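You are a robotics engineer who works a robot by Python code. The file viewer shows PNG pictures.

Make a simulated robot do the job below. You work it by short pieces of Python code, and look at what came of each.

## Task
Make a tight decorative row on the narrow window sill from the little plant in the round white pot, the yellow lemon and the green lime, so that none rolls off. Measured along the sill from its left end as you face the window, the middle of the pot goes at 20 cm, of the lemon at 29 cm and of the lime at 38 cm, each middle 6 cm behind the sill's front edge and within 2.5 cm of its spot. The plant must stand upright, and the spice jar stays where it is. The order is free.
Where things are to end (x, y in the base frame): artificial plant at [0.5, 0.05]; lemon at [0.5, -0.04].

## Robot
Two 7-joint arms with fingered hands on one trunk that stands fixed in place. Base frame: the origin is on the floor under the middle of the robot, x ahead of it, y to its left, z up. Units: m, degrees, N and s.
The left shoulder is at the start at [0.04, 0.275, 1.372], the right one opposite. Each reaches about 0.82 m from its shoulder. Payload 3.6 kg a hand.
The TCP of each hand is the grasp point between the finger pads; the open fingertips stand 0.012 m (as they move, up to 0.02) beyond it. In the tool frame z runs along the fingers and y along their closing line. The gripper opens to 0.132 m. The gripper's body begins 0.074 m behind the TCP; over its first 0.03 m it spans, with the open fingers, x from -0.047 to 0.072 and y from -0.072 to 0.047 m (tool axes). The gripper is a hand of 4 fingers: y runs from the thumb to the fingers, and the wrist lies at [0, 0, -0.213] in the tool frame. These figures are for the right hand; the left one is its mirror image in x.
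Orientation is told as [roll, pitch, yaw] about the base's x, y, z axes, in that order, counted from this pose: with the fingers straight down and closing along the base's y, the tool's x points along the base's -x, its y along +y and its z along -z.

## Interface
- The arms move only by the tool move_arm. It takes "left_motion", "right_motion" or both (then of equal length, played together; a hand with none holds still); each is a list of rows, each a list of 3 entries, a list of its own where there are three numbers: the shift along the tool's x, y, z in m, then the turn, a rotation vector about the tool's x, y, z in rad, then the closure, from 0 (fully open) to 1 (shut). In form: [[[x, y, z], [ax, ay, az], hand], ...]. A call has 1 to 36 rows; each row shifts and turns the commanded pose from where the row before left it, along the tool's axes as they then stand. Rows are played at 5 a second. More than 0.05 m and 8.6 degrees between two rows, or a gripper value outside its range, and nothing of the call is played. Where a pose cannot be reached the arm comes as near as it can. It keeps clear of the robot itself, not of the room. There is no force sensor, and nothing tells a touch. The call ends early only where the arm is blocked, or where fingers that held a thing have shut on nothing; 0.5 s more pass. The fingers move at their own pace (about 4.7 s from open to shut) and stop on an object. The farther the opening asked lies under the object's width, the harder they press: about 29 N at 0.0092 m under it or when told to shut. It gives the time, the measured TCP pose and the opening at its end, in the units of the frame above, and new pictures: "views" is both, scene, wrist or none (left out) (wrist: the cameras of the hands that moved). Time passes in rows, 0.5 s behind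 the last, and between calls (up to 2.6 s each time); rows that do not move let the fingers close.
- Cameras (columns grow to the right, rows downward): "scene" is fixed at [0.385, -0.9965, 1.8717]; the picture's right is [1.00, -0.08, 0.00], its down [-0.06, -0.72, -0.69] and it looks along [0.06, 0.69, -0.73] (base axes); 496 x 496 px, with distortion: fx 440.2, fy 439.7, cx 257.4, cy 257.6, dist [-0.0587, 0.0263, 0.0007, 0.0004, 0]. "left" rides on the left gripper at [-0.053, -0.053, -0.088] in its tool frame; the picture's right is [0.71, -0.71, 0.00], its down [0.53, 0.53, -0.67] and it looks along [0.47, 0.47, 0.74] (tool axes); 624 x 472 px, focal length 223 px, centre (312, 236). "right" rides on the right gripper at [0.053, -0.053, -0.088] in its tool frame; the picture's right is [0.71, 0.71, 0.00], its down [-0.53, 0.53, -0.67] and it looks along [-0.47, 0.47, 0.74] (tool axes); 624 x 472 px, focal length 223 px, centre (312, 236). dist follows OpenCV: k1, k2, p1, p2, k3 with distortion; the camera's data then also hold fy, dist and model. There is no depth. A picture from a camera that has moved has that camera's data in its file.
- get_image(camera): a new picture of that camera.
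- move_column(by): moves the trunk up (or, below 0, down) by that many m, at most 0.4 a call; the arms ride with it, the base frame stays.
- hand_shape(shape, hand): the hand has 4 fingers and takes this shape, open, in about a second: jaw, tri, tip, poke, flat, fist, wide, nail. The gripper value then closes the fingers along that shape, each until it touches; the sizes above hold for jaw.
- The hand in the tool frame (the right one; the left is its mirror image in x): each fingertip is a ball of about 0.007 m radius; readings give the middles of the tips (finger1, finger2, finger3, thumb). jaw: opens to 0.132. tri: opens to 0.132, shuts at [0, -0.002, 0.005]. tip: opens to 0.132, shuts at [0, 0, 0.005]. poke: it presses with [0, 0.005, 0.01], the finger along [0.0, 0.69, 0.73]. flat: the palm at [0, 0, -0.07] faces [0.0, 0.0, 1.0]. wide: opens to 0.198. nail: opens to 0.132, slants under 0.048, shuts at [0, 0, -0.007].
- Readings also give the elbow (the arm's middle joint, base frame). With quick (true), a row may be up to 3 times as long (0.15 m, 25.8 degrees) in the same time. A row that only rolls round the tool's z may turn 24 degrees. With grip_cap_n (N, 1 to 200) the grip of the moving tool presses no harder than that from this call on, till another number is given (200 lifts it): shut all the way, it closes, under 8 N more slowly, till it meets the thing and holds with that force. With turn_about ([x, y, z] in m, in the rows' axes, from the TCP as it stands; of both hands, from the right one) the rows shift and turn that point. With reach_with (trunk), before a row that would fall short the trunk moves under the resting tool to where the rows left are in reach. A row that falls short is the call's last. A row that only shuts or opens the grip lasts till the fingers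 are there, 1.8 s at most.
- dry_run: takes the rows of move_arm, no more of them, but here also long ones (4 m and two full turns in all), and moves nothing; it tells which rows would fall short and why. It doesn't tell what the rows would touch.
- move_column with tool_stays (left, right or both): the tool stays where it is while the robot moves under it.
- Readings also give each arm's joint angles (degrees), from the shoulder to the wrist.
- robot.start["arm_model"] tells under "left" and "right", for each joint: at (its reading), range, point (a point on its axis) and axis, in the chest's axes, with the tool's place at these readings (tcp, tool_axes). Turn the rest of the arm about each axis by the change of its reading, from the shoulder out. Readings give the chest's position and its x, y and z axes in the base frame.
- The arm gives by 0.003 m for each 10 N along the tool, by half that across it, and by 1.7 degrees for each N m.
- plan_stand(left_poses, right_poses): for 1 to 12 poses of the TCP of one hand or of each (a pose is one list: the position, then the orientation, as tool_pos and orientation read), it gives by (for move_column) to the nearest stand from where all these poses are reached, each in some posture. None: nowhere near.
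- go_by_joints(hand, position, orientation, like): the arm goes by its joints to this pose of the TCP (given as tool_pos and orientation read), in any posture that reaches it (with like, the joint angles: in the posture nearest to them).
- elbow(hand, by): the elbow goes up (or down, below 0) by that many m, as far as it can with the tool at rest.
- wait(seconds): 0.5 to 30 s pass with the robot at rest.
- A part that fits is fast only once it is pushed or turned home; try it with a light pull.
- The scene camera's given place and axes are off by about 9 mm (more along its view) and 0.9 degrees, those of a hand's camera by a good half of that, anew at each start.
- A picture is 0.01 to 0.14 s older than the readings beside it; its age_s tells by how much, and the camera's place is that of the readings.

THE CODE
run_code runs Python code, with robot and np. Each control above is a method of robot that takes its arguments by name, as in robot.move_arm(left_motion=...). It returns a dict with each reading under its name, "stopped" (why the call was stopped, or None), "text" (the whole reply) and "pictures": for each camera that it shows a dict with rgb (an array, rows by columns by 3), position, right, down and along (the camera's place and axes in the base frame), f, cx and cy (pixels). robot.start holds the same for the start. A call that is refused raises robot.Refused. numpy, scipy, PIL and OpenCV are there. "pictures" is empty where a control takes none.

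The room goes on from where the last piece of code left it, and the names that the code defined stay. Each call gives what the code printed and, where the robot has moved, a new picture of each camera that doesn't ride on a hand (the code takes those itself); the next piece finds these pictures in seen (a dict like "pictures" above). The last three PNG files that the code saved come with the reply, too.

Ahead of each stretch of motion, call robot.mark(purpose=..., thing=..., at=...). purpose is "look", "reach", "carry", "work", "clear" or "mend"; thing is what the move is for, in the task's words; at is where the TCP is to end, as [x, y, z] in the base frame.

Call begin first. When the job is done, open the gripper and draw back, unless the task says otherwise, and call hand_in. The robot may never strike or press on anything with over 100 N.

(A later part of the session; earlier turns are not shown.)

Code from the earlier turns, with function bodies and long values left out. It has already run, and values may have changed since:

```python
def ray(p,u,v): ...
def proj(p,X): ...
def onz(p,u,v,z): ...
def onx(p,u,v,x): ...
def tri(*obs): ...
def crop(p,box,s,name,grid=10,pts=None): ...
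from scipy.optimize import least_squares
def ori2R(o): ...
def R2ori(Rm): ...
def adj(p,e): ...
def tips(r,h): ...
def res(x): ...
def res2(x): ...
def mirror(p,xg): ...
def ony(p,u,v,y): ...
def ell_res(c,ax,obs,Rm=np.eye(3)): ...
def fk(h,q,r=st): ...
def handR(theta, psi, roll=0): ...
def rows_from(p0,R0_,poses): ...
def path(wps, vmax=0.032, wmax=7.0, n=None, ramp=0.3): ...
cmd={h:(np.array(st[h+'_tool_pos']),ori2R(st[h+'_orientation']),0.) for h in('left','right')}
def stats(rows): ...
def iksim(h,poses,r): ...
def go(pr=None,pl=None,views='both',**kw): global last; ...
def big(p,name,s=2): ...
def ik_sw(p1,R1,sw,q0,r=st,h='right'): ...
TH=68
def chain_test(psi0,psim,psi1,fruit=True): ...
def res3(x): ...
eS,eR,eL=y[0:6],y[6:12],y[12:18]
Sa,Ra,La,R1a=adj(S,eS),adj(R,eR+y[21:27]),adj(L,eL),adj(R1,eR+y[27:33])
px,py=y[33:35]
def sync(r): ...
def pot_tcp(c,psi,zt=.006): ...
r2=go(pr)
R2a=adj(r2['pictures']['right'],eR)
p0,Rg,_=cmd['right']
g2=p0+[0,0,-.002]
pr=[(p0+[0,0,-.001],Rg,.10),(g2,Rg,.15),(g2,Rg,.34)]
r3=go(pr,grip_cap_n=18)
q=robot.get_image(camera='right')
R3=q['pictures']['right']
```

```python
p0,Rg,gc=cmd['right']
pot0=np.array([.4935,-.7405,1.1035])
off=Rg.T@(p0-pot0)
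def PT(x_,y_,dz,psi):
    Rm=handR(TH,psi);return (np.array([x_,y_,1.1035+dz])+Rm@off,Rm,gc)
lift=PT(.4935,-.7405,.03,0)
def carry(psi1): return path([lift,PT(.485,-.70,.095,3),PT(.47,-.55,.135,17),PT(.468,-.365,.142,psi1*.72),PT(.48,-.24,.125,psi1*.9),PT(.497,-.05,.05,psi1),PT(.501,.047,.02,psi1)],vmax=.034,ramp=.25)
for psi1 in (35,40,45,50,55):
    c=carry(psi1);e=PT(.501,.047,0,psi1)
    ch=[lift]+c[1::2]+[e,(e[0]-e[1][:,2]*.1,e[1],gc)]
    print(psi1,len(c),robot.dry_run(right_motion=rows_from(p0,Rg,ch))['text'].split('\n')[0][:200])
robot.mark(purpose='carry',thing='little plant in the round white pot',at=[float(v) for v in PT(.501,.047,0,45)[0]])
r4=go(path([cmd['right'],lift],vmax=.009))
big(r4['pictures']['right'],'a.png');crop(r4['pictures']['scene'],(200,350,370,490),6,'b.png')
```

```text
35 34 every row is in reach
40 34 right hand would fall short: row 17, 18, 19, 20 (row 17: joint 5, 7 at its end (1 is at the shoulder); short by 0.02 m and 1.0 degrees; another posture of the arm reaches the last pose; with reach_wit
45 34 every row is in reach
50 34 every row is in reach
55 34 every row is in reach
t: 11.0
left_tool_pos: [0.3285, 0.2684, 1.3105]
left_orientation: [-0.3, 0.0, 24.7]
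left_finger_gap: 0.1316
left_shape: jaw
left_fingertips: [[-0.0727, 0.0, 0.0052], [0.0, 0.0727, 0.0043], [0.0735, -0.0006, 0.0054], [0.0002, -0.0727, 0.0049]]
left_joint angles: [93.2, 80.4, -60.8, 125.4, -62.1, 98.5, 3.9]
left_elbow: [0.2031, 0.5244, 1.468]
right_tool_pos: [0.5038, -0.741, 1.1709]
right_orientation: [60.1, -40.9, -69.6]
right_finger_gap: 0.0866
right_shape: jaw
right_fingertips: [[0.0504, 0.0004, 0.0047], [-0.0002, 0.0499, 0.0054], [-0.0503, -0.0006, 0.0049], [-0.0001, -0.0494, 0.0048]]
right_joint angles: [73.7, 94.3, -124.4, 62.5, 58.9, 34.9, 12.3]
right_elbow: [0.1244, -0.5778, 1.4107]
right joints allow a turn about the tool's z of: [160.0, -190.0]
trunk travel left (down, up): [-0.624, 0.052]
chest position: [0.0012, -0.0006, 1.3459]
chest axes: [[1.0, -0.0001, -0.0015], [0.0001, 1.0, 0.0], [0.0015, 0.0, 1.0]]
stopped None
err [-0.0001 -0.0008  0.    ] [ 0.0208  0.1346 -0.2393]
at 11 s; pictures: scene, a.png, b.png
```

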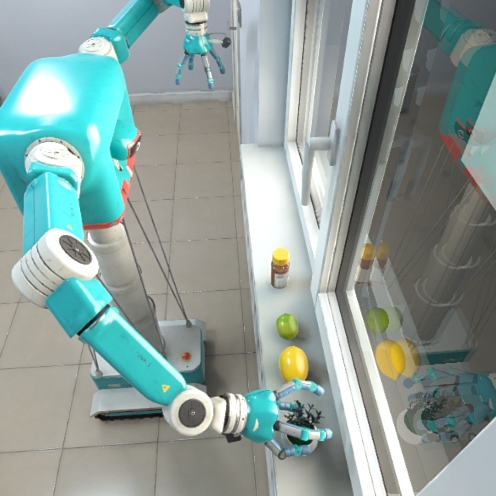

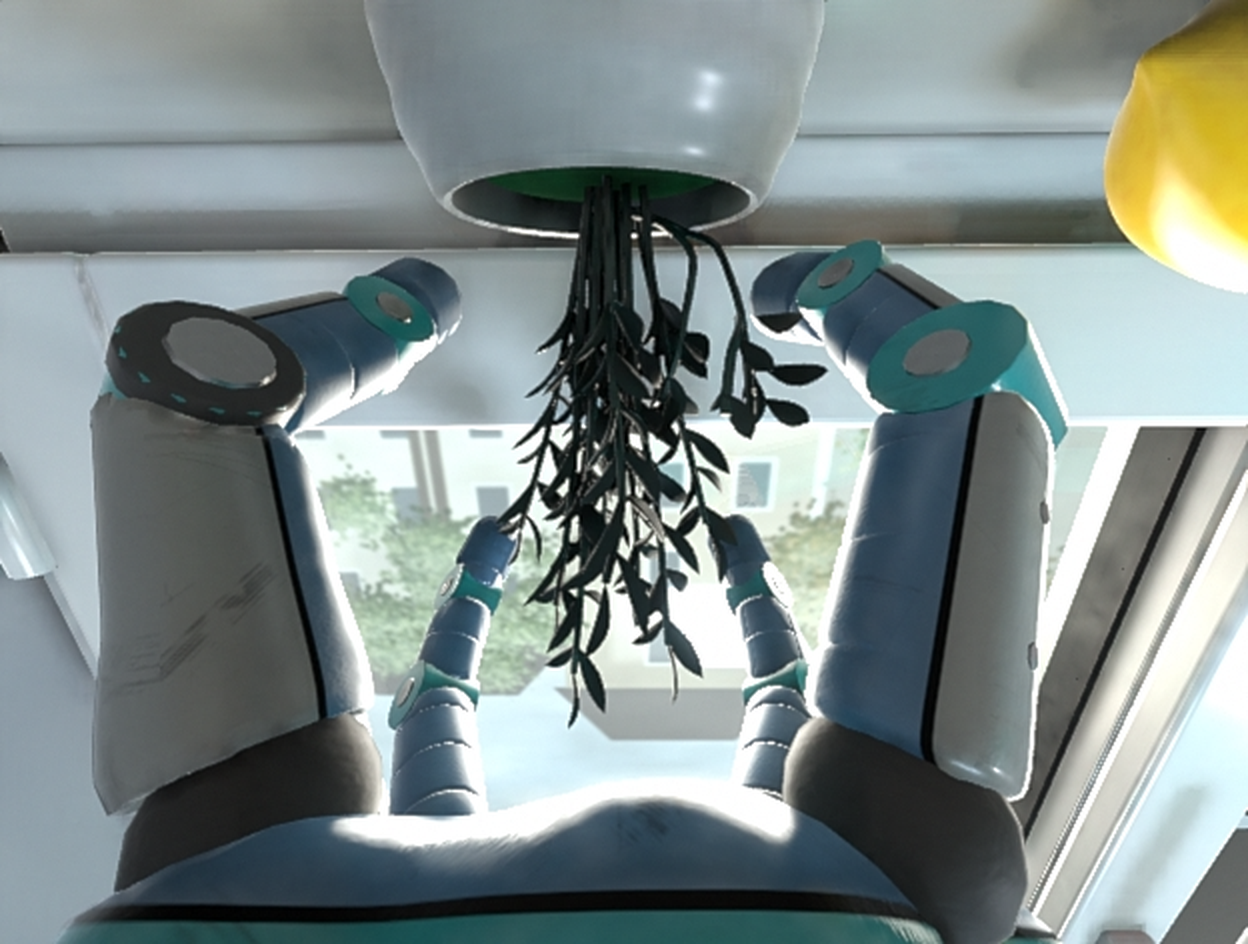

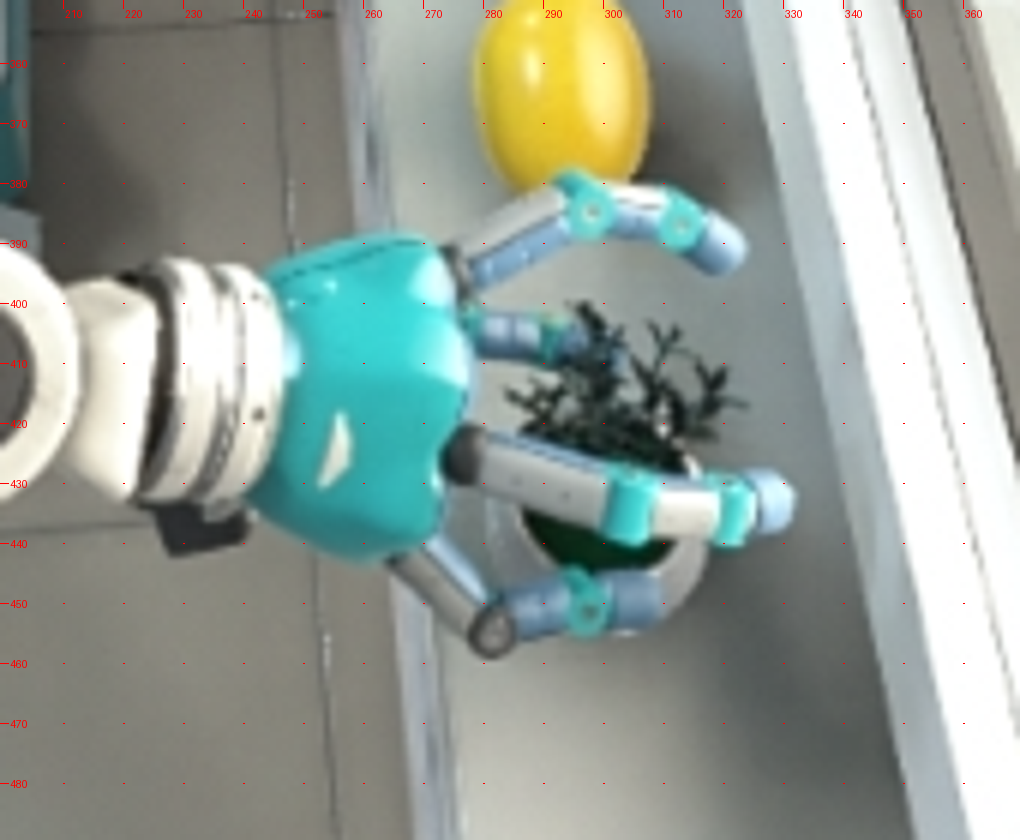

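```python
R4a=adj(r4['pictures']['right'],eR)
rimR4=[(222,102),(378,99.5),(300,83.5),(300,116),(250,87),(350,86),(250,112.5)]
s=least_squares(lambda q:[np.linalg.norm(onz(R4a,u,v,q[2])[:2]-q[:2])-.0254 for u,v in rimR4],[.493,-.743,1.123]);print(s.x,s.fun*1000)
sync(r4)
g=np.array([s.x[0]+.0085 if abs(s.x[0]-.4935)<.003 else .5025,-.7405,1.137]);print(g)
robot.mark(purpose='mend',thing='little plant in the round white pot',at=[float(v) for v in g])
p0=cmd['right'][0]
pr=path([cmd['right'],(g,Rg,.14)],vmax=.008)
pr=[(p,Rm,.14) for p,Rm,_ in pr]
pr+=[(g,Rg,1.0)]+[(g,Rg,1.0)]*3
r5=go(pr,grip_cap_n=18)
print(tips(r5,'right'))
big(r5['pictures']['right'],'a.png');crop(r5['pictures']['scene'],(200,350,370,490),6,'b.png')
```

```text
[ 0.4929 -0.7417  1.1227] [ 0.95    0.9195 -1.1792 -1.3258 -0.63    0.4133  0.6219]
[ 0.5014 -0.7405  1.137 ]
t: 18.3
left_tool_pos: [0.3285, 0.2683, 1.3105]
left_orientation: [-0.3, 0.0, 24.7]
left_finger_gap: 0.1316
left_shape: jaw
left_fingertips: [[-0.0727, 0.0, 0.0052], [0.0, 0.0727, 0.0043], [0.0735, -0.0006, 0.0054], [0.0002, -0.0727, 0.0049]]
left_joint angles: [93.2, 80.4, -60.8, 125.4, -62.1, 98.5, 3.9]
left_elbow: [0.2031, 0.5244, 1.468]
right_tool_pos: [0.5028, -0.7412, 1.1365]
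right_orientation: [60.1, -40.9, -69.6]
right_finger_gap: 0.0626
right_shape: jaw
right_fingertips: [[0.0533, 0.0001, 0.0047], [0.0002, 0.0247, 0.0029], [-0.0063, 0.0002, 0.002], [0.0004, -0.0437, 0.0048]]
right_joint angles: [65.9, 90.4, -121.7, 59.4, 65.6, 37.8, 7.3]
right_elbow: [0.1365, -0.5776, 1.3855]
right joints allow a turn about the tool's z of: [160.0, -190.0]
trunk travel left (down, up): [-0.624, 0.052]
chest position: [0.0013, -0.0007, 1.3459]
chest axes: [[1.0, 0.0, -0.0015], [0.0, 1.0, 0.0001], [0.0015, -0.0001, 1.0]]
stopped None
err [ 0.0014 -0.0007 -0.0005] [ 0.0208  0.1346 -0.2393]
[[ 0.4931 -0.7034  1.0999]
 [ 0.5121 -0.7236  1.1515]
 [ 0.5064 -0.7455  1.14  ]
 [ 0.4954 -0.7718  1.1058]]
at 18 s; pictures: scene, a.png, b.png
```

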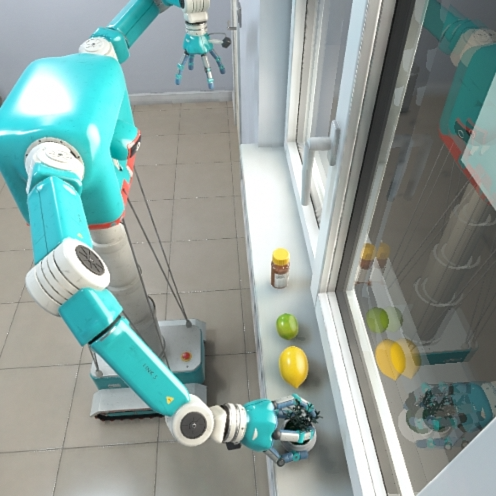

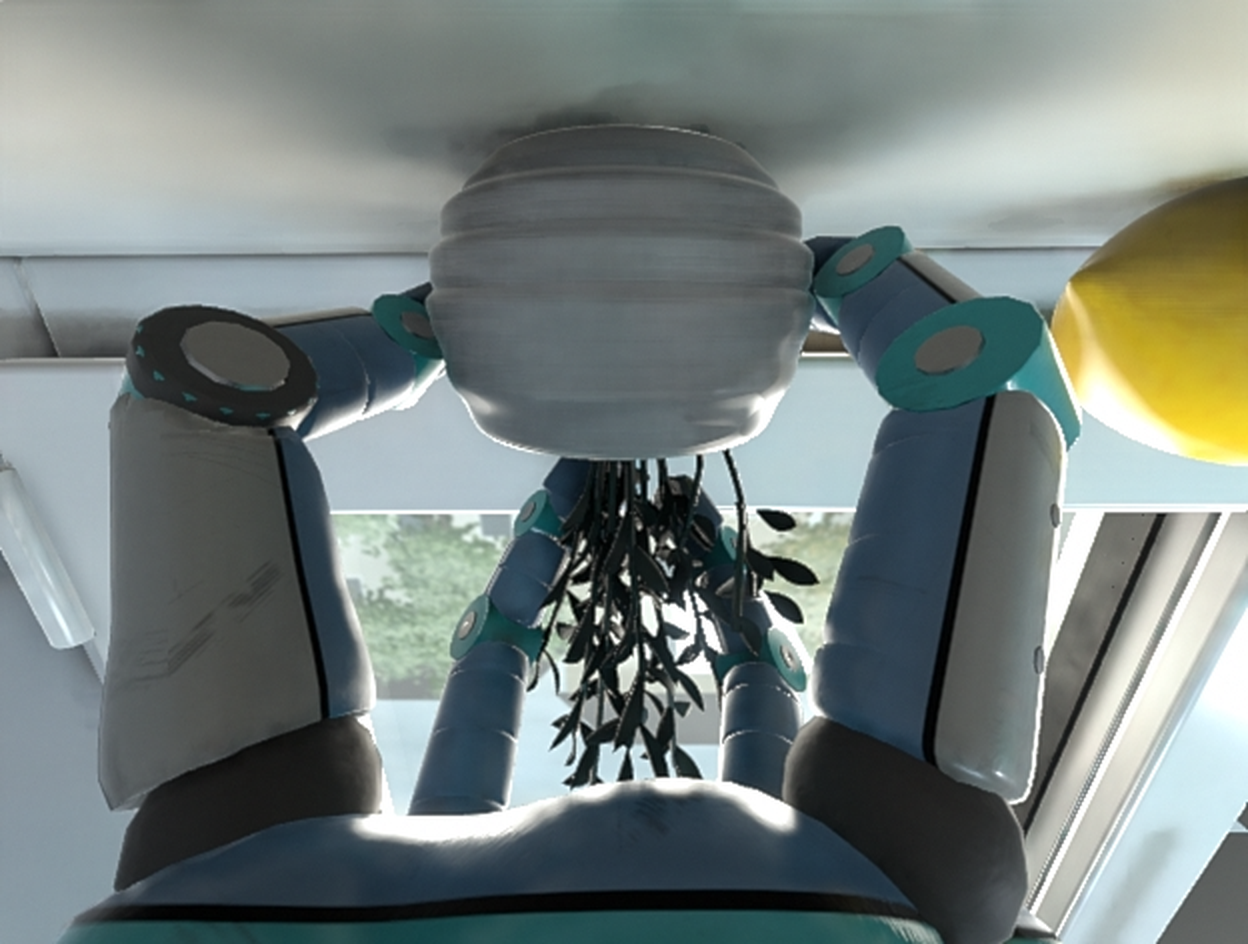

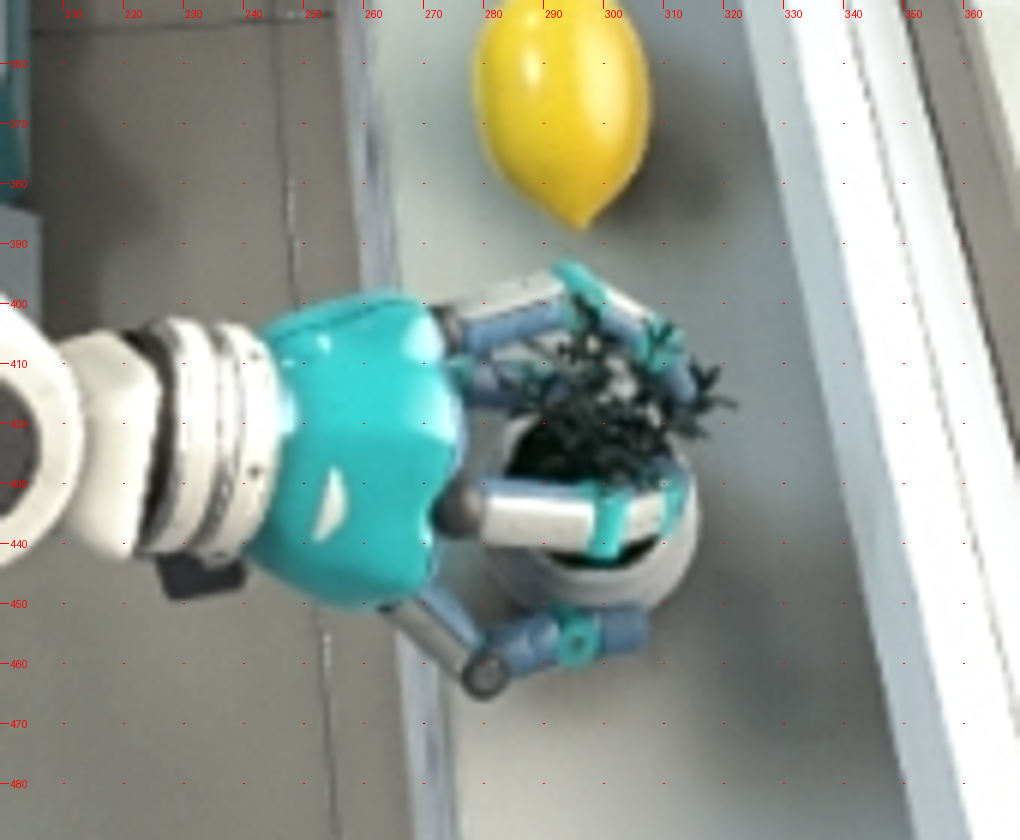

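```python
p0,Rg,gc=cmd['right']
pot0=np.array([.4905,-.7372,1.1035])
off=Rg.T@(p0-pot0)
lift=PT(.4905,-.7372,.025,0)
robot.mark(purpose='carry',thing='little plant in the round white pot',at=[float(v) for v in PT(.501,.047,0,48)[0]])
r6=go(path([cmd['right'],lift],vmax=.008))
big(r6['pictures']['right'],'a.png');crop(r6['pictures']['scene'],(200,350,370,490),6,'b.png')
```

```text
t: 19.7
left_tool_pos: [0.3284, 0.269, 1.3102]
left_orientation: [-0.3, 0.1, 24.7]
left_finger_gap: 0.1316
left_shape: jaw
left_fingertips: [[-0.0727, 0.0, 0.0052], [0.0, 0.0727, 0.0043], [0.0735, -0.0006, 0.0054], [0.0002, -0.0727, 0.0049]]
left_joint angles: [93.2, 80.4, -60.8, 125.4, -62.1, 98.5, 3.9]
left_elbow: [0.2031, 0.5244, 1.468]
right_tool_pos: [0.5023, -0.7386, 1.1629]
right_orientation: [60.1, -40.9, -69.6]
right_finger_gap: 0.0626
right_shape: jaw
right_fingertips: [[0.0533, 0.0001, 0.0047], [0.0002, 0.0247, 0.0029], [-0.0063, 0.0002, 0.002], [0.0004, -0.0437, 0.0048]]
right_joint angles: [70.6, 93.9, -122.1, 62.5, 60.3, 35.2, 10.6]
right_elbow: [0.1245, -0.579, 1.4039]
right joints allow a turn about the tool's z of: [160.0, -190.0]
trunk travel left (down, up): [-0.624, 0.052]
chest position: [0.0015, -0.0007, 1.3459]
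chest axes: [[1.0, 0.0, -0.0017], [0.0, 1.0, 0.0001], [0.0017, -0.0001, 1.0]]
stopped None
err [0.0009 0.0019 0.0009] [ 0.0208  0.1346 -0.2393]
at 20 s; pictures: scene, a.png, b.png
```

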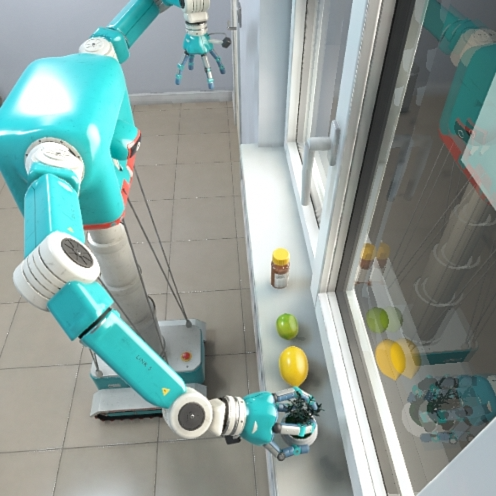

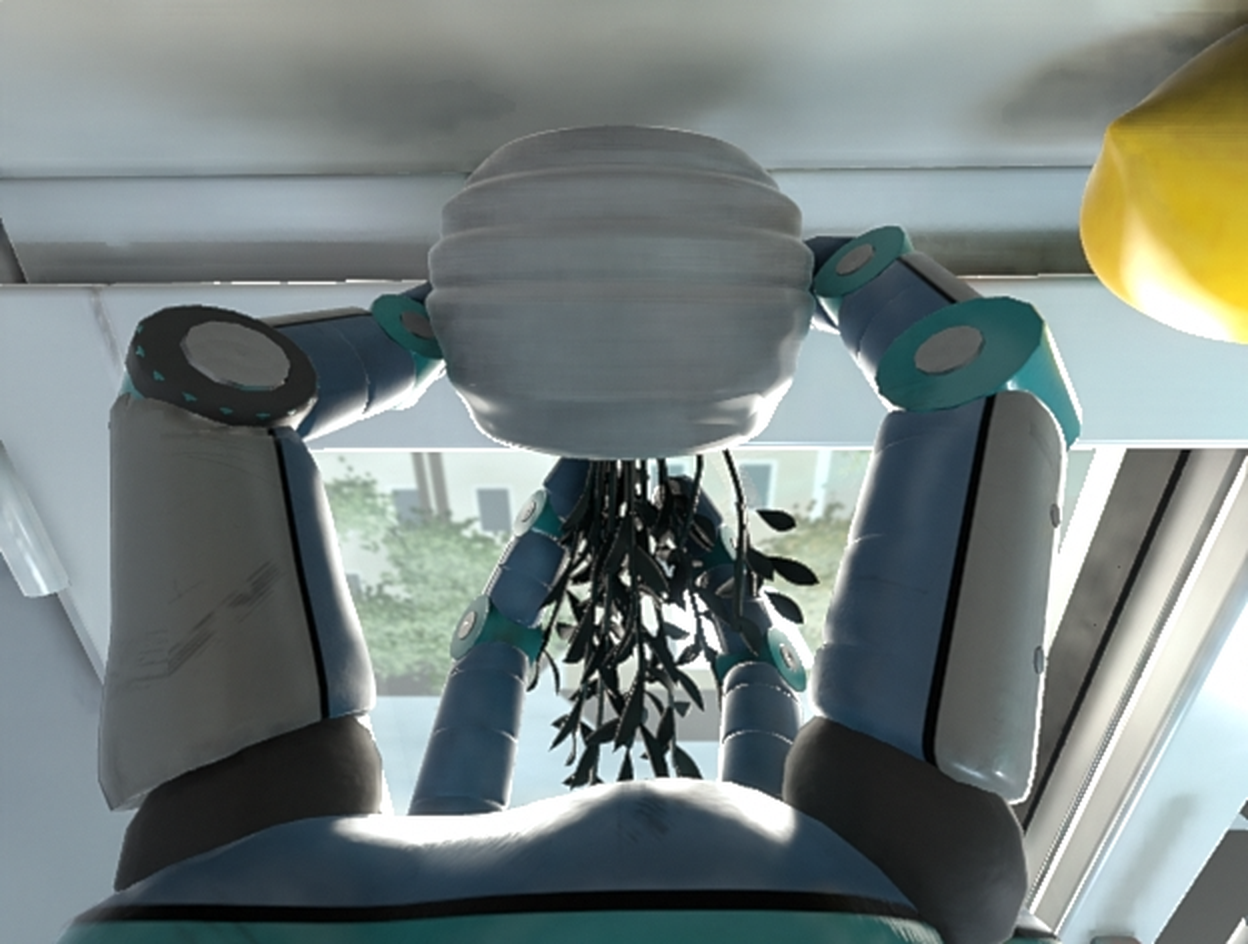

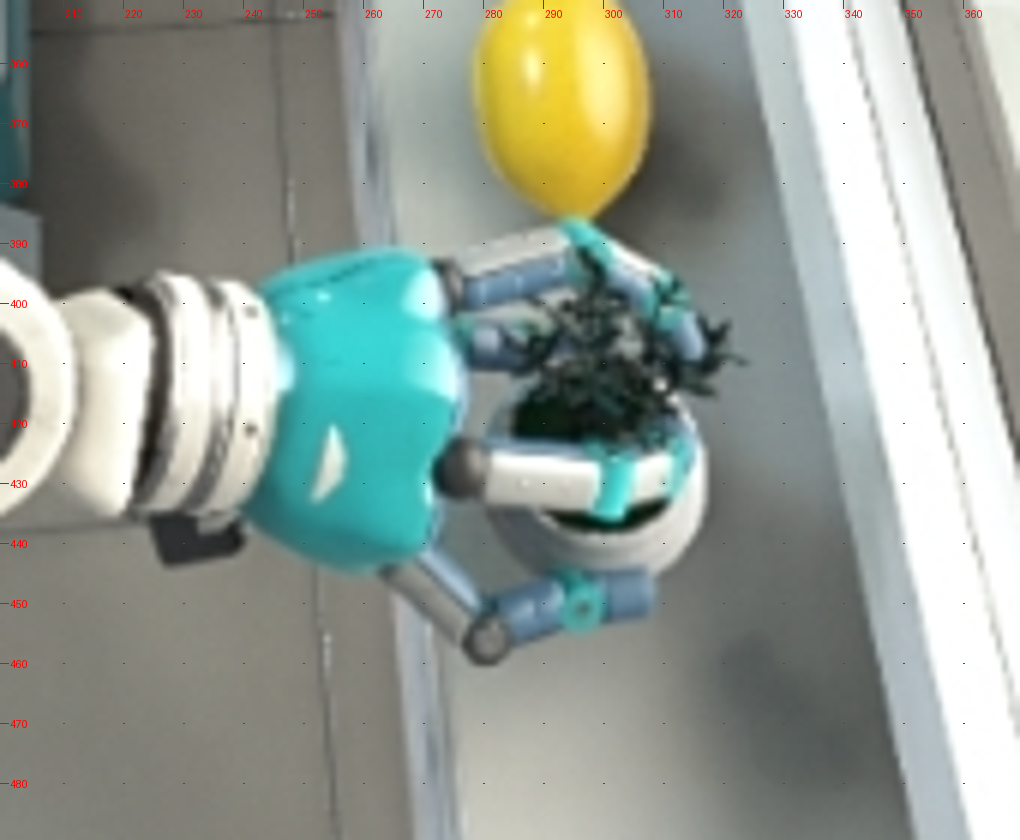

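```python
def carry(psi1): return path([lift,PT(.484,-.70,.09,3),PT(.47,-.55,.135,18),PT(.468,-.365,.142,psi1*.72),PT(.48,-.24,.125,psi1*.9),PT(.497,-.05,.05,psi1),PT(.501,.047,.015,psi1)],vmax=.034,ramp=.25)
c=carry(50);e=PT(.501,.047,0,50)
ch=c+[e,(e[0]-e[1][:,2]*.1,e[1],gc)]
print(stats(rows_from(*cmd['right'][:2],c)))
d=robot.dry_run(right_motion=rows_from(*cmd['right'][:2],ch[:36]));print(d['text'])
if d['text'].startswith('every'):
    r7=go(c)
    big(r7['pictures']['right'],'a.png');big(r7['pictures']['scene'],'b.png')
    big(robot.get_image(camera='left')['pictures']['left'],'c.png')
```

```text
(34, np.float64(0.0348), np.float64(3.4))
every row is in reach
right fingertips at the last pose, as now bent (base frame): [[0.418, 0.0, 1.139], [0.446, 0.001, 1.192], [0.459, -0.018, 1.18], [0.473, -0.043, 1.146]]
t: 27.0
left_tool_pos: [0.3284, 0.2688, 1.31]
left_orientation: [-0.1, 0.3, 25.2]
left_finger_gap: 0.1316
left_shape: jaw
left_fingertips: [[-0.0727, 0.0, 0.0052], [0.0, 0.0727, 0.0043], [0.0735, -0.0006, 0.0054], [0.0002, -0.0727, 0.0049]]
left_joint angles: [93.1, 80.3, -61.0, 125.5, -62.3, 98.3, 4.5]
left_elbow: [0.2035, 0.5229, 1.4717]
right_tool_pos: [0.5141, 0.0545, 1.1531]
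right_orientation: [60.2, -40.9, -19.7]
right_finger_gap: 0.0626
right_shape: jaw
right_fingertips: [[0.0533, 0.0001, 0.0047], [0.0002, 0.0247, 0.0029], [-0.0063, 0.0002, 0.002], [0.0004, -0.0437, 0.0048]]
right_joint angles: [88.6, 35.3, -101.7, 105.2, -6.1, -34.4, 63.9]
right_elbow: [0.345, -0.3475, 1.3767]
right joints allow a turn about the tool's z of: [230.0, -130.0]
trunk travel left (down, up): [-0.624, 0.052]
chest position: [0.0018, 0.0007, 1.3467]
chest axes: [[1.0, 0.0, -0.0017], [0.0, 1.0, 0.0], [0.0017, 0.0, 1.0]]
stopped None
err [0.0035 0.0013 0.0011] [-0.0184  0.0772 -0.2738]
at 27 s; pictures: scene, a.png, b.png, c.png
```

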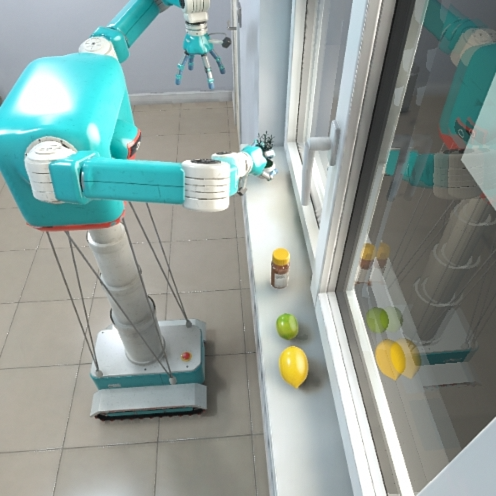

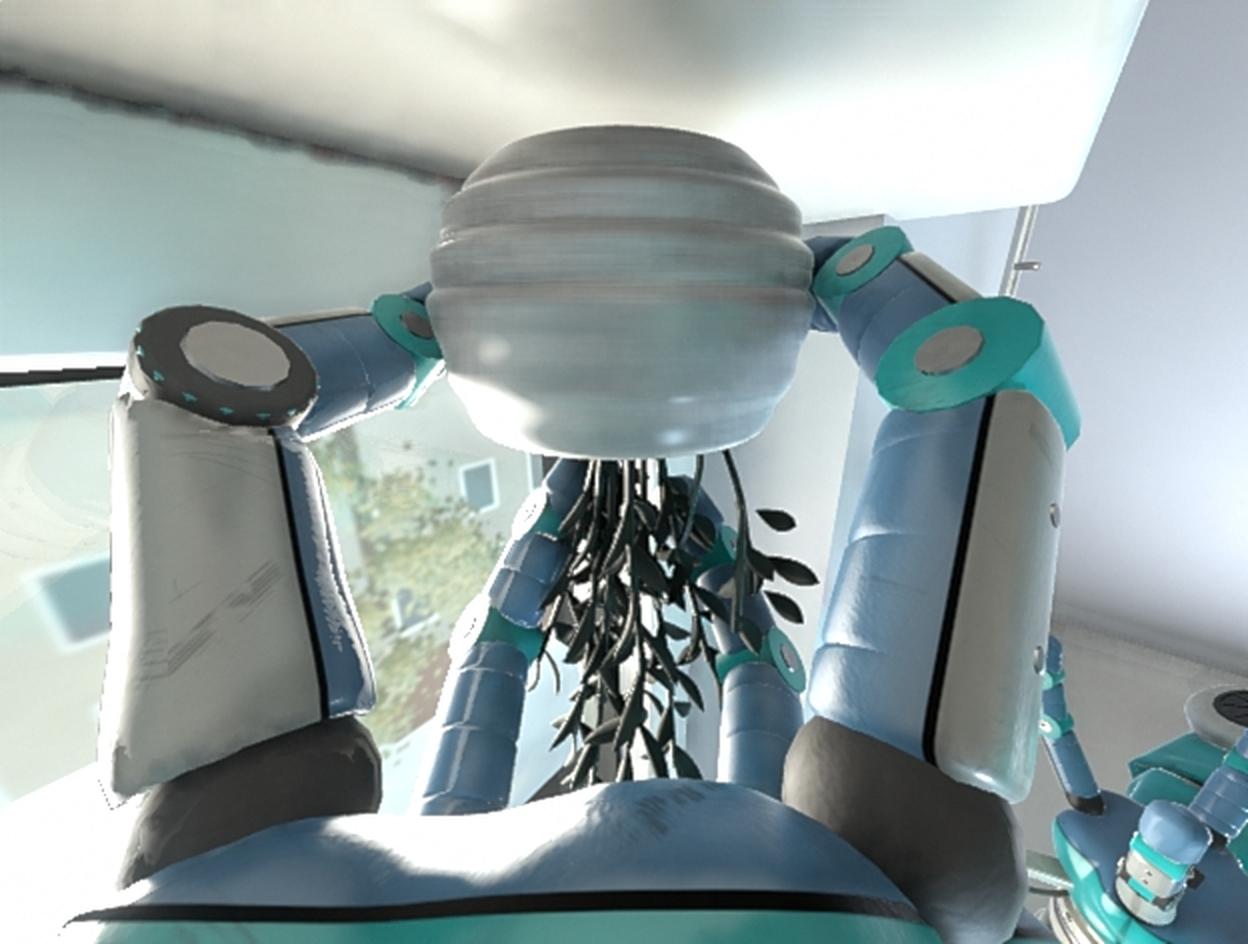

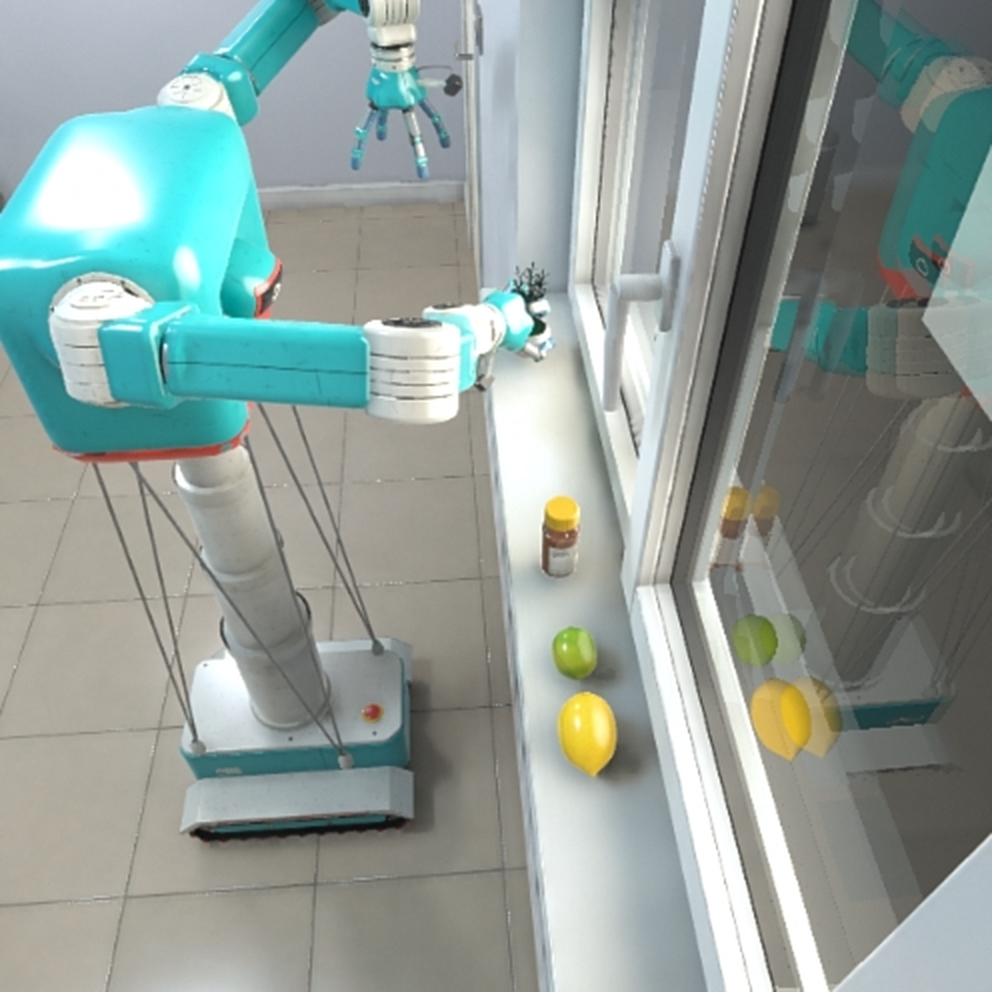

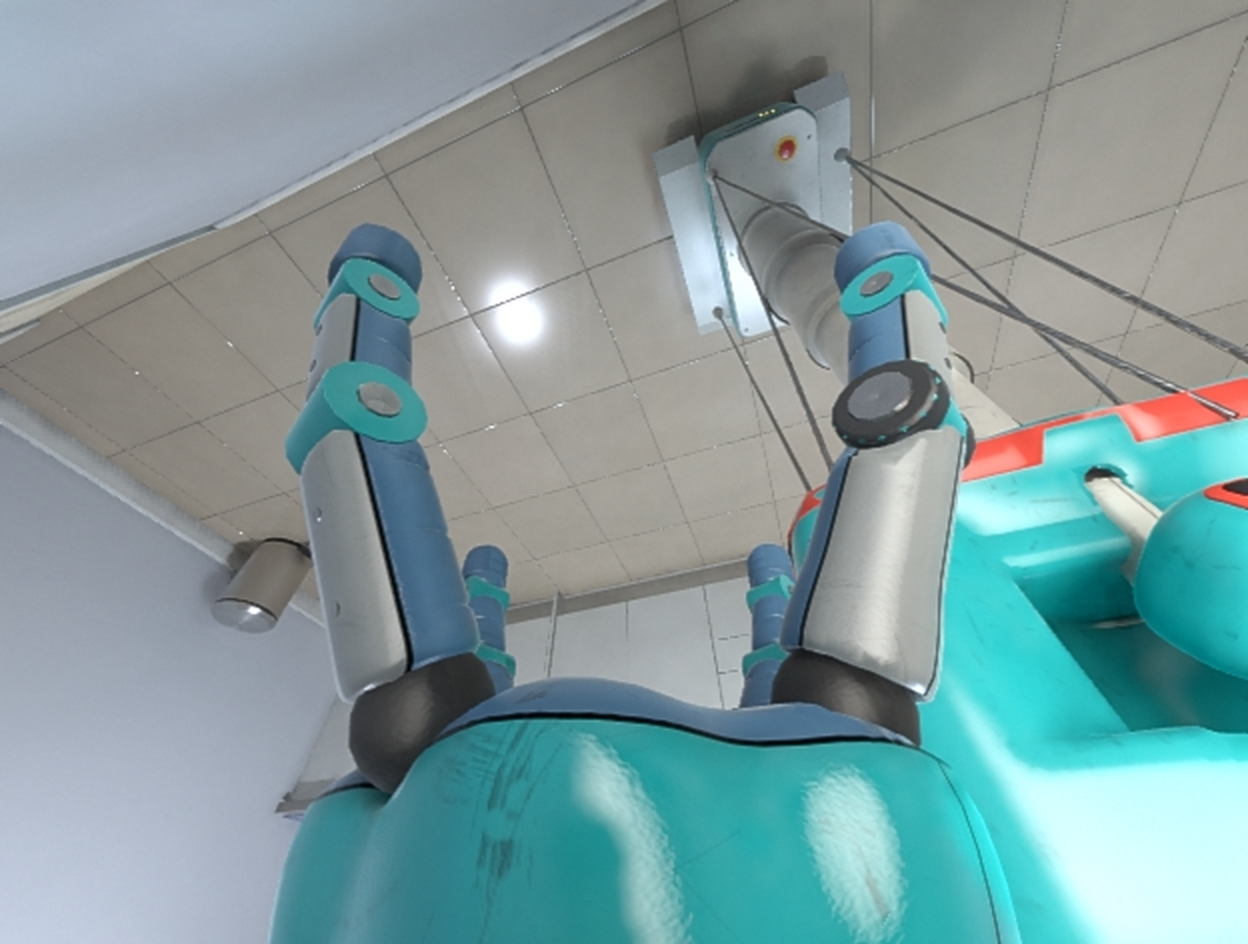

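```python
R7a=adj(r7['pictures']['right'],eR)
print('corner',tri((R7a,538.5,99),(Sa,240,143.7)),'reveal',tri((R7a,442.5,107),(Sa,258,146.5)))
print('edge',onz(R7a,574,0,1.078),onz(R7a,545,75,1.078))
e=PT(.499,.047,-.0015,50)
pr=path([cmd['right'],e],vmax=.005)
r8=go(pr,views='wrist')
robot.mark(purpose='clear',thing='little plant in the round white pot',at=[float(v) for v in e[0]-e[1][:,2]*.09])
r9=go([(e[0],e[1],.12)]*2)
big(r8['pictures']['right'],'a.png');big(r9['pictures']['right'],'b.png');crop(r9['pictures']['scene'],(200,110,320,220),8,'c.png')
```

```text
corner (array([0.441 , 0.2404, 1.0825]), [np.float64(0.0020981874200588562), np.float64(0.0020981874200586693)]) reveal (array([0.5011, 0.2209, 1.0822]), [np.float64(0.0005150041587759068), np.float64(0.0005150041587760278)])
edge [0.4412 0.0965 1.078 ] [0.4406 0.186  1.078 ]
t: 28.3
left_tool_pos: [0.3284, 0.2689, 1.31]
left_orientation: [-0.2, 0.3, 25.2]
left_finger_gap: 0.1316
left_shape: jaw
left_fingertips: [[-0.0727, 0.0, 0.0052], [0.0, 0.0727, 0.0043], [0.0735, -0.0006, 0.0054], [0.0002, -0.0727, 0.0049]]
left_joint angles: [93.1, 80.3, -61.0, 125.5, -62.3, 98.3, 4.5]
left_elbow: [0.2035, 0.5229, 1.4717]
right_tool_pos: [0.512, 0.0545, 1.1361]
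right_orientation: [60.2, -40.8, -19.5]
right_finger_gap: 0.0626
right_shape: jaw
right_fingertips: [[0.0533, 0.0001, 0.0047], [0.0002, 0.0247, 0.0029], [-0.0063, 0.0002, 0.002], [0.0004, -0.0437, 0.0048]]
right_joint angles: [85.8, 34.4, -101.4, 104.2, -8.3, -34.8, 63.6]
right_elbow: [0.3461, -0.3501, 1.3586]
right joints allow a turn about the tool's z of: [230.0, -130.0]
trunk travel left (down, up): [-0.624, 0.052]
chest position: [0.0018, 0.0008, 1.3467]
chest axes: [[1.0, 0.0, -0.0017], [0.0, 1.0, -0.0001], [0.0017, 0.0001, 1.0]]
stopped None
err [0.0034 0.0013 0.0006] [ 0.0147  0.1714 -0.0737]
t: 29.9
left_tool_pos: [0.3283, 0.2688, 1.31]
left_orientation: [-0.1, 0.3, 25.2]
left_finger_gap: 0.1316
left_shape: jaw
left_fingertips: [[-0.0727, 0.0, 0.0052], [0.0, 0.0727, 0.0043], [0.0735, -0.0006, 0.0054], [0.0002, -0.0727, 0.0049]]
left_joint angles: [93.1, 80.3, -61.0, 125.5, -62.3, 98.3, 4.5]
left_elbow: [0.2035, 0.5229, 1.4717]
right_tool_pos: [0.512, 0.0544, 1.1365]
right_orientation: [60.2, -40.8, -19.5]
right_finger_gap: 0.1152
right_shape: jaw
right_fingertips: [[0.0654, 0.0005, 0.0053], [-0.0007, 0.0648, 0.0048], [-0.0651, -0.0004, 0.006], [0.0003, -0.065, 0.0051]]
right_joint angles: [85.9, 34.4, -101.4, 104.3, -8.2, -34.8, 63.6]
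right_elbow: [0.3461, -0.3501, 1.3586]
right joints allow a turn about the tool's z of: [230.0, -130.0]
trunk travel left (down, up): [-0.624, 0.052]
chest position: [0.0017, 0.0007, 1.3467]
chest axes: [[1.0, 0.0, -0.0016], [0.0, 1.0, 0.0], [0.0016, 0.0, 1.0]]
stopped None
err [0.0034 0.0012 0.001 ] [ 0.0147  0.1714 -0.0737]
at 30 s; pictures: scene, a.png, b.png, c.png
```

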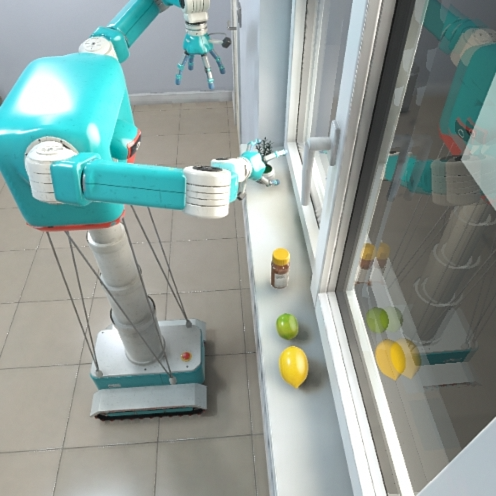

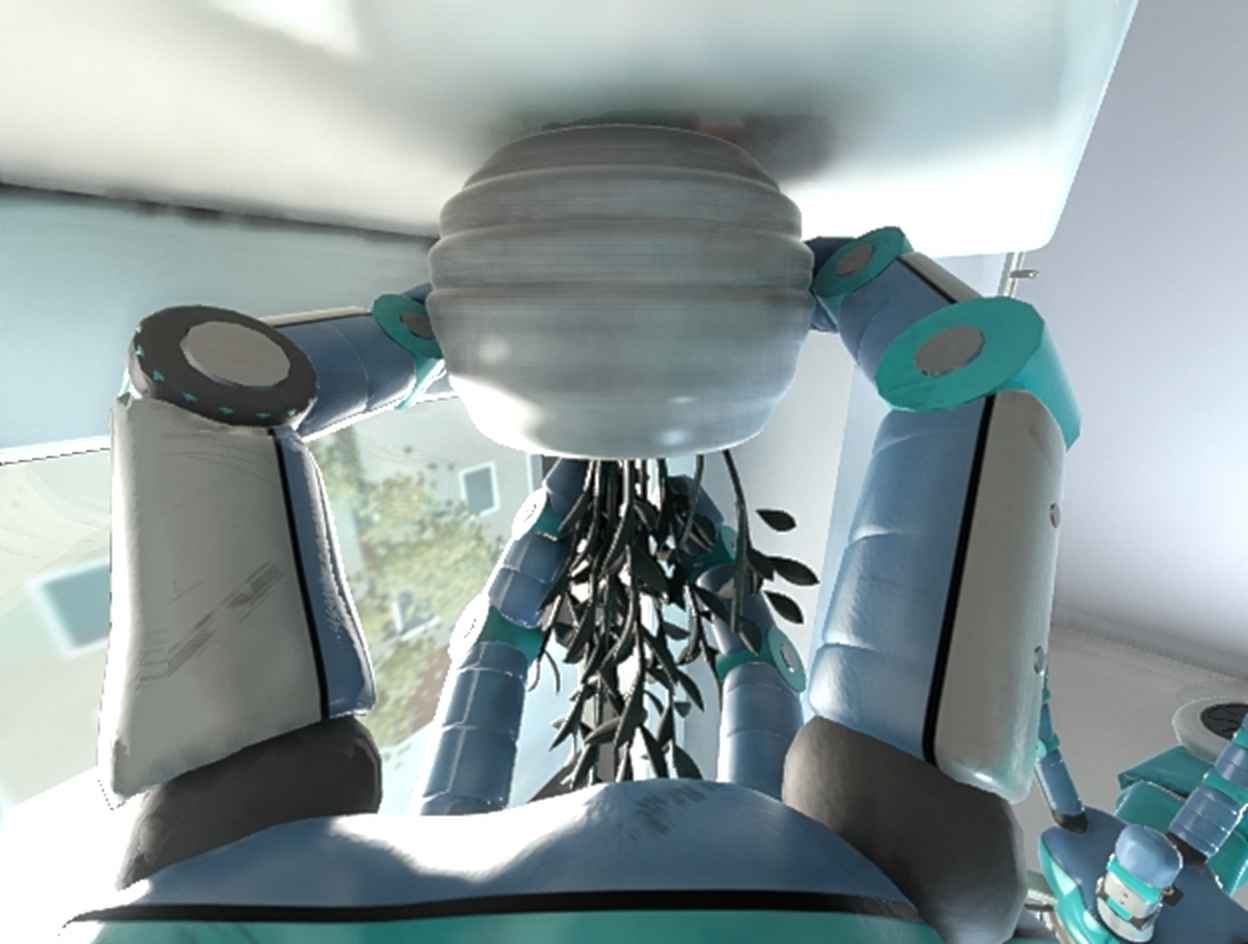

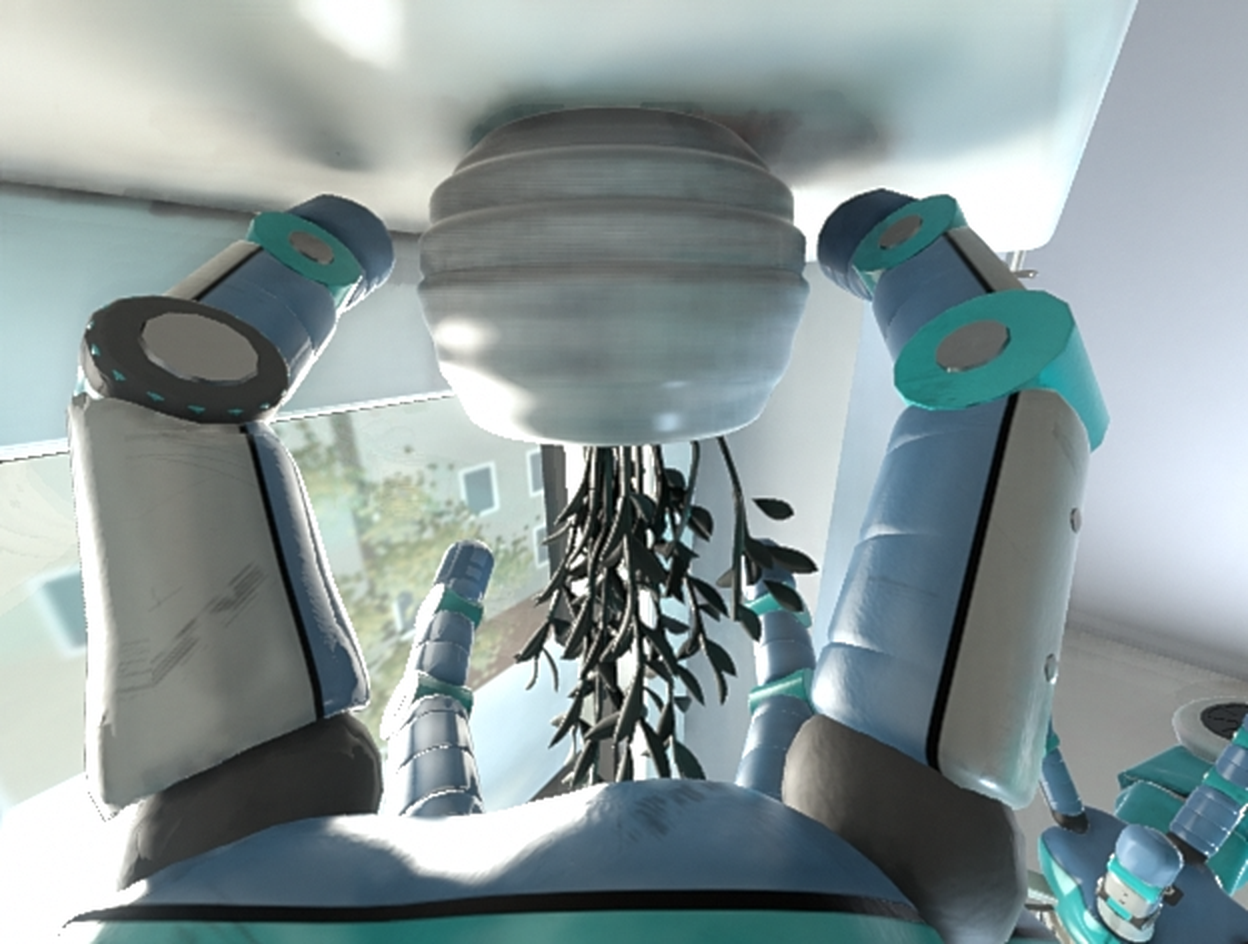

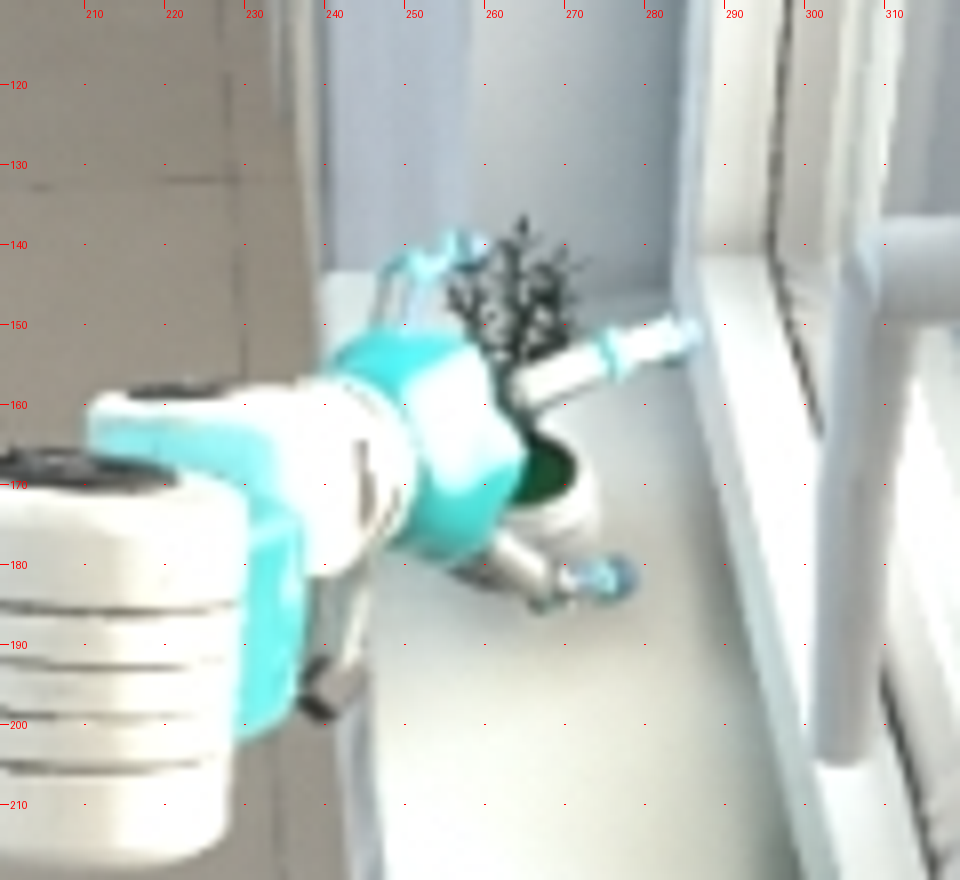

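```python
sync(r9)
p0,Re,gc=cmd['right']
lemc=np.array([.501,-.598,1.108]);Rf=handR(20,0)
preL=lemc-Rf[:,2]*.075
wps=[cmd['right'],(p0-Re[:,2]*.04,Re,gc),(p0-Re[:,2]*.085,Re,gc),(np.array([.448,-.15,1.232]),handR(53,40),.16),(np.array([.455,-.365,1.255]),handR(33,18),.24),(np.array([.466,-.55,1.222]),handR(22,2),.28),(preL,Rf,.28)]
pr=path(wps,vmax=.036,ramp=.25);rr=rows_from(p0,Re,pr);print(stats(rr))
d=robot.dry_run(right_motion=rr);print(d['text'])
ch=pr[1::2]+[pr[-1],(lemc,Rf,.3),((.47,-.5,1.23),Rf,.3),((.47,-.3,1.24),Rf,.3),((.5,-.043,1.108),Rf,.3)]
d2=robot.dry_run(right_motion=rows_from(p0,Re,ch));print(d2['text'])
for p_ in pr[:10]:print(p_[0],Re.T@(p_[0]-p0))
```

```text
(27, np.float64(0.035), np.float64(5.0))
every row is in reach
right fingertips at the last pose, as now bent (base frame): [[0.432, -0.553, 1.159], [0.519, -0.553, 1.19], [0.519, -0.645, 1.19], [0.432, -0.645, 1.158]]
every row is in reach
right fingertips at the last pose, as now bent (base frame): [[0.458, 0.002, 1.088], [0.544, 0.002, 1.12], [0.544, -0.09, 1.12], [0.458, -0.09, 1.088]]
[0.5089 0.0507 1.1384] [-0.     -0.     -0.0052]
[0.5029 0.0435 1.1422] [ 0.     -0.     -0.0153]
[0.4939 0.0328 1.1479] [ 0.     -0.     -0.0304]
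[0.4812 0.0187 1.1554] [ 0.0006  0.0004 -0.0508]
[0.4645 0.0012 1.1647] [ 0.0019  0.0012 -0.0766]
[ 0.4581 -0.0225  1.1768] [-0.0074 -0.0041 -0.1018]
[ 0.4537 -0.0515  1.1924] [-0.0218 -0.0113 -0.1309]
[ 0.4506 -0.0824  1.2082] [-0.0377 -0.0202 -0.1606]
[ 0.4487 -0.1144  1.2219] [-0.0534 -0.0315 -0.1896]
[ 0.448  -0.1464  1.2313] [-0.0671 -0.0461 -0.2163]
at 30 s; pictures: scene
```

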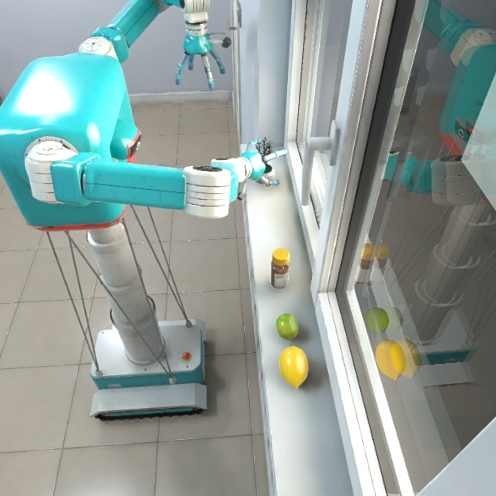

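```python
robot.mark(purpose='reach',thing='yellow lemon',at=[float(v) for v in lemc])
r10=go(pr)
big(r10['pictures']['right'],'a.png');big(r10['pictures']['scene'],'b.png')
```

```text
t: 35.8
left_tool_pos: [0.3277, 0.2687, 1.3105]
left_orientation: [-0.2, 0.2, 25.2]
left_finger_gap: 0.1316
left_shape: jaw
left_fingertips: [[-0.0727, 0.0, 0.0052], [0.0, 0.0727, 0.0043], [0.0735, -0.0006, 0.0054], [0.0002, -0.0727, 0.0049]]
left_joint angles: [93.3, 80.3, -60.9, 125.5, -62.2, 98.4, 4.5]
left_elbow: [0.2035, 0.5229, 1.4717]
right_tool_pos: [0.4754, -0.5984, 1.1797]
right_orientation: [14.7, -13.9, -46.8]
right_finger_gap: 0.0964
right_shape: jaw
right_fingertips: [[0.0535, -0.0008, 0.0051], [-0.0008, 0.0556, 0.0062], [-0.0545, -0.0001, 0.0052], [-0.0005, -0.0556, 0.0052]]
right_joint angles: [104.1, 95.9, -123.3, 84.3, 114.2, -50.5, -47.5]
right_elbow: [0.1239, -0.5601, 1.4666]
right joints allow a turn about the tool's z of: [220.0, -120.0]
trunk travel left (down, up): [-0.624, 0.052]
chest position: [0.0017, 0.0005, 1.3478]
chest axes: [[1.0, 0.0001, -0.0014], [-0.0001, 1.0, 0.0], [0.0014, 0.0, 1.0]]
stopped None
err [ 0.0001 -0.0004  0.0012] [ 0.2471 -0.1237  0.0452]
at 36 s; pictures: scene, a.png, b.png
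```

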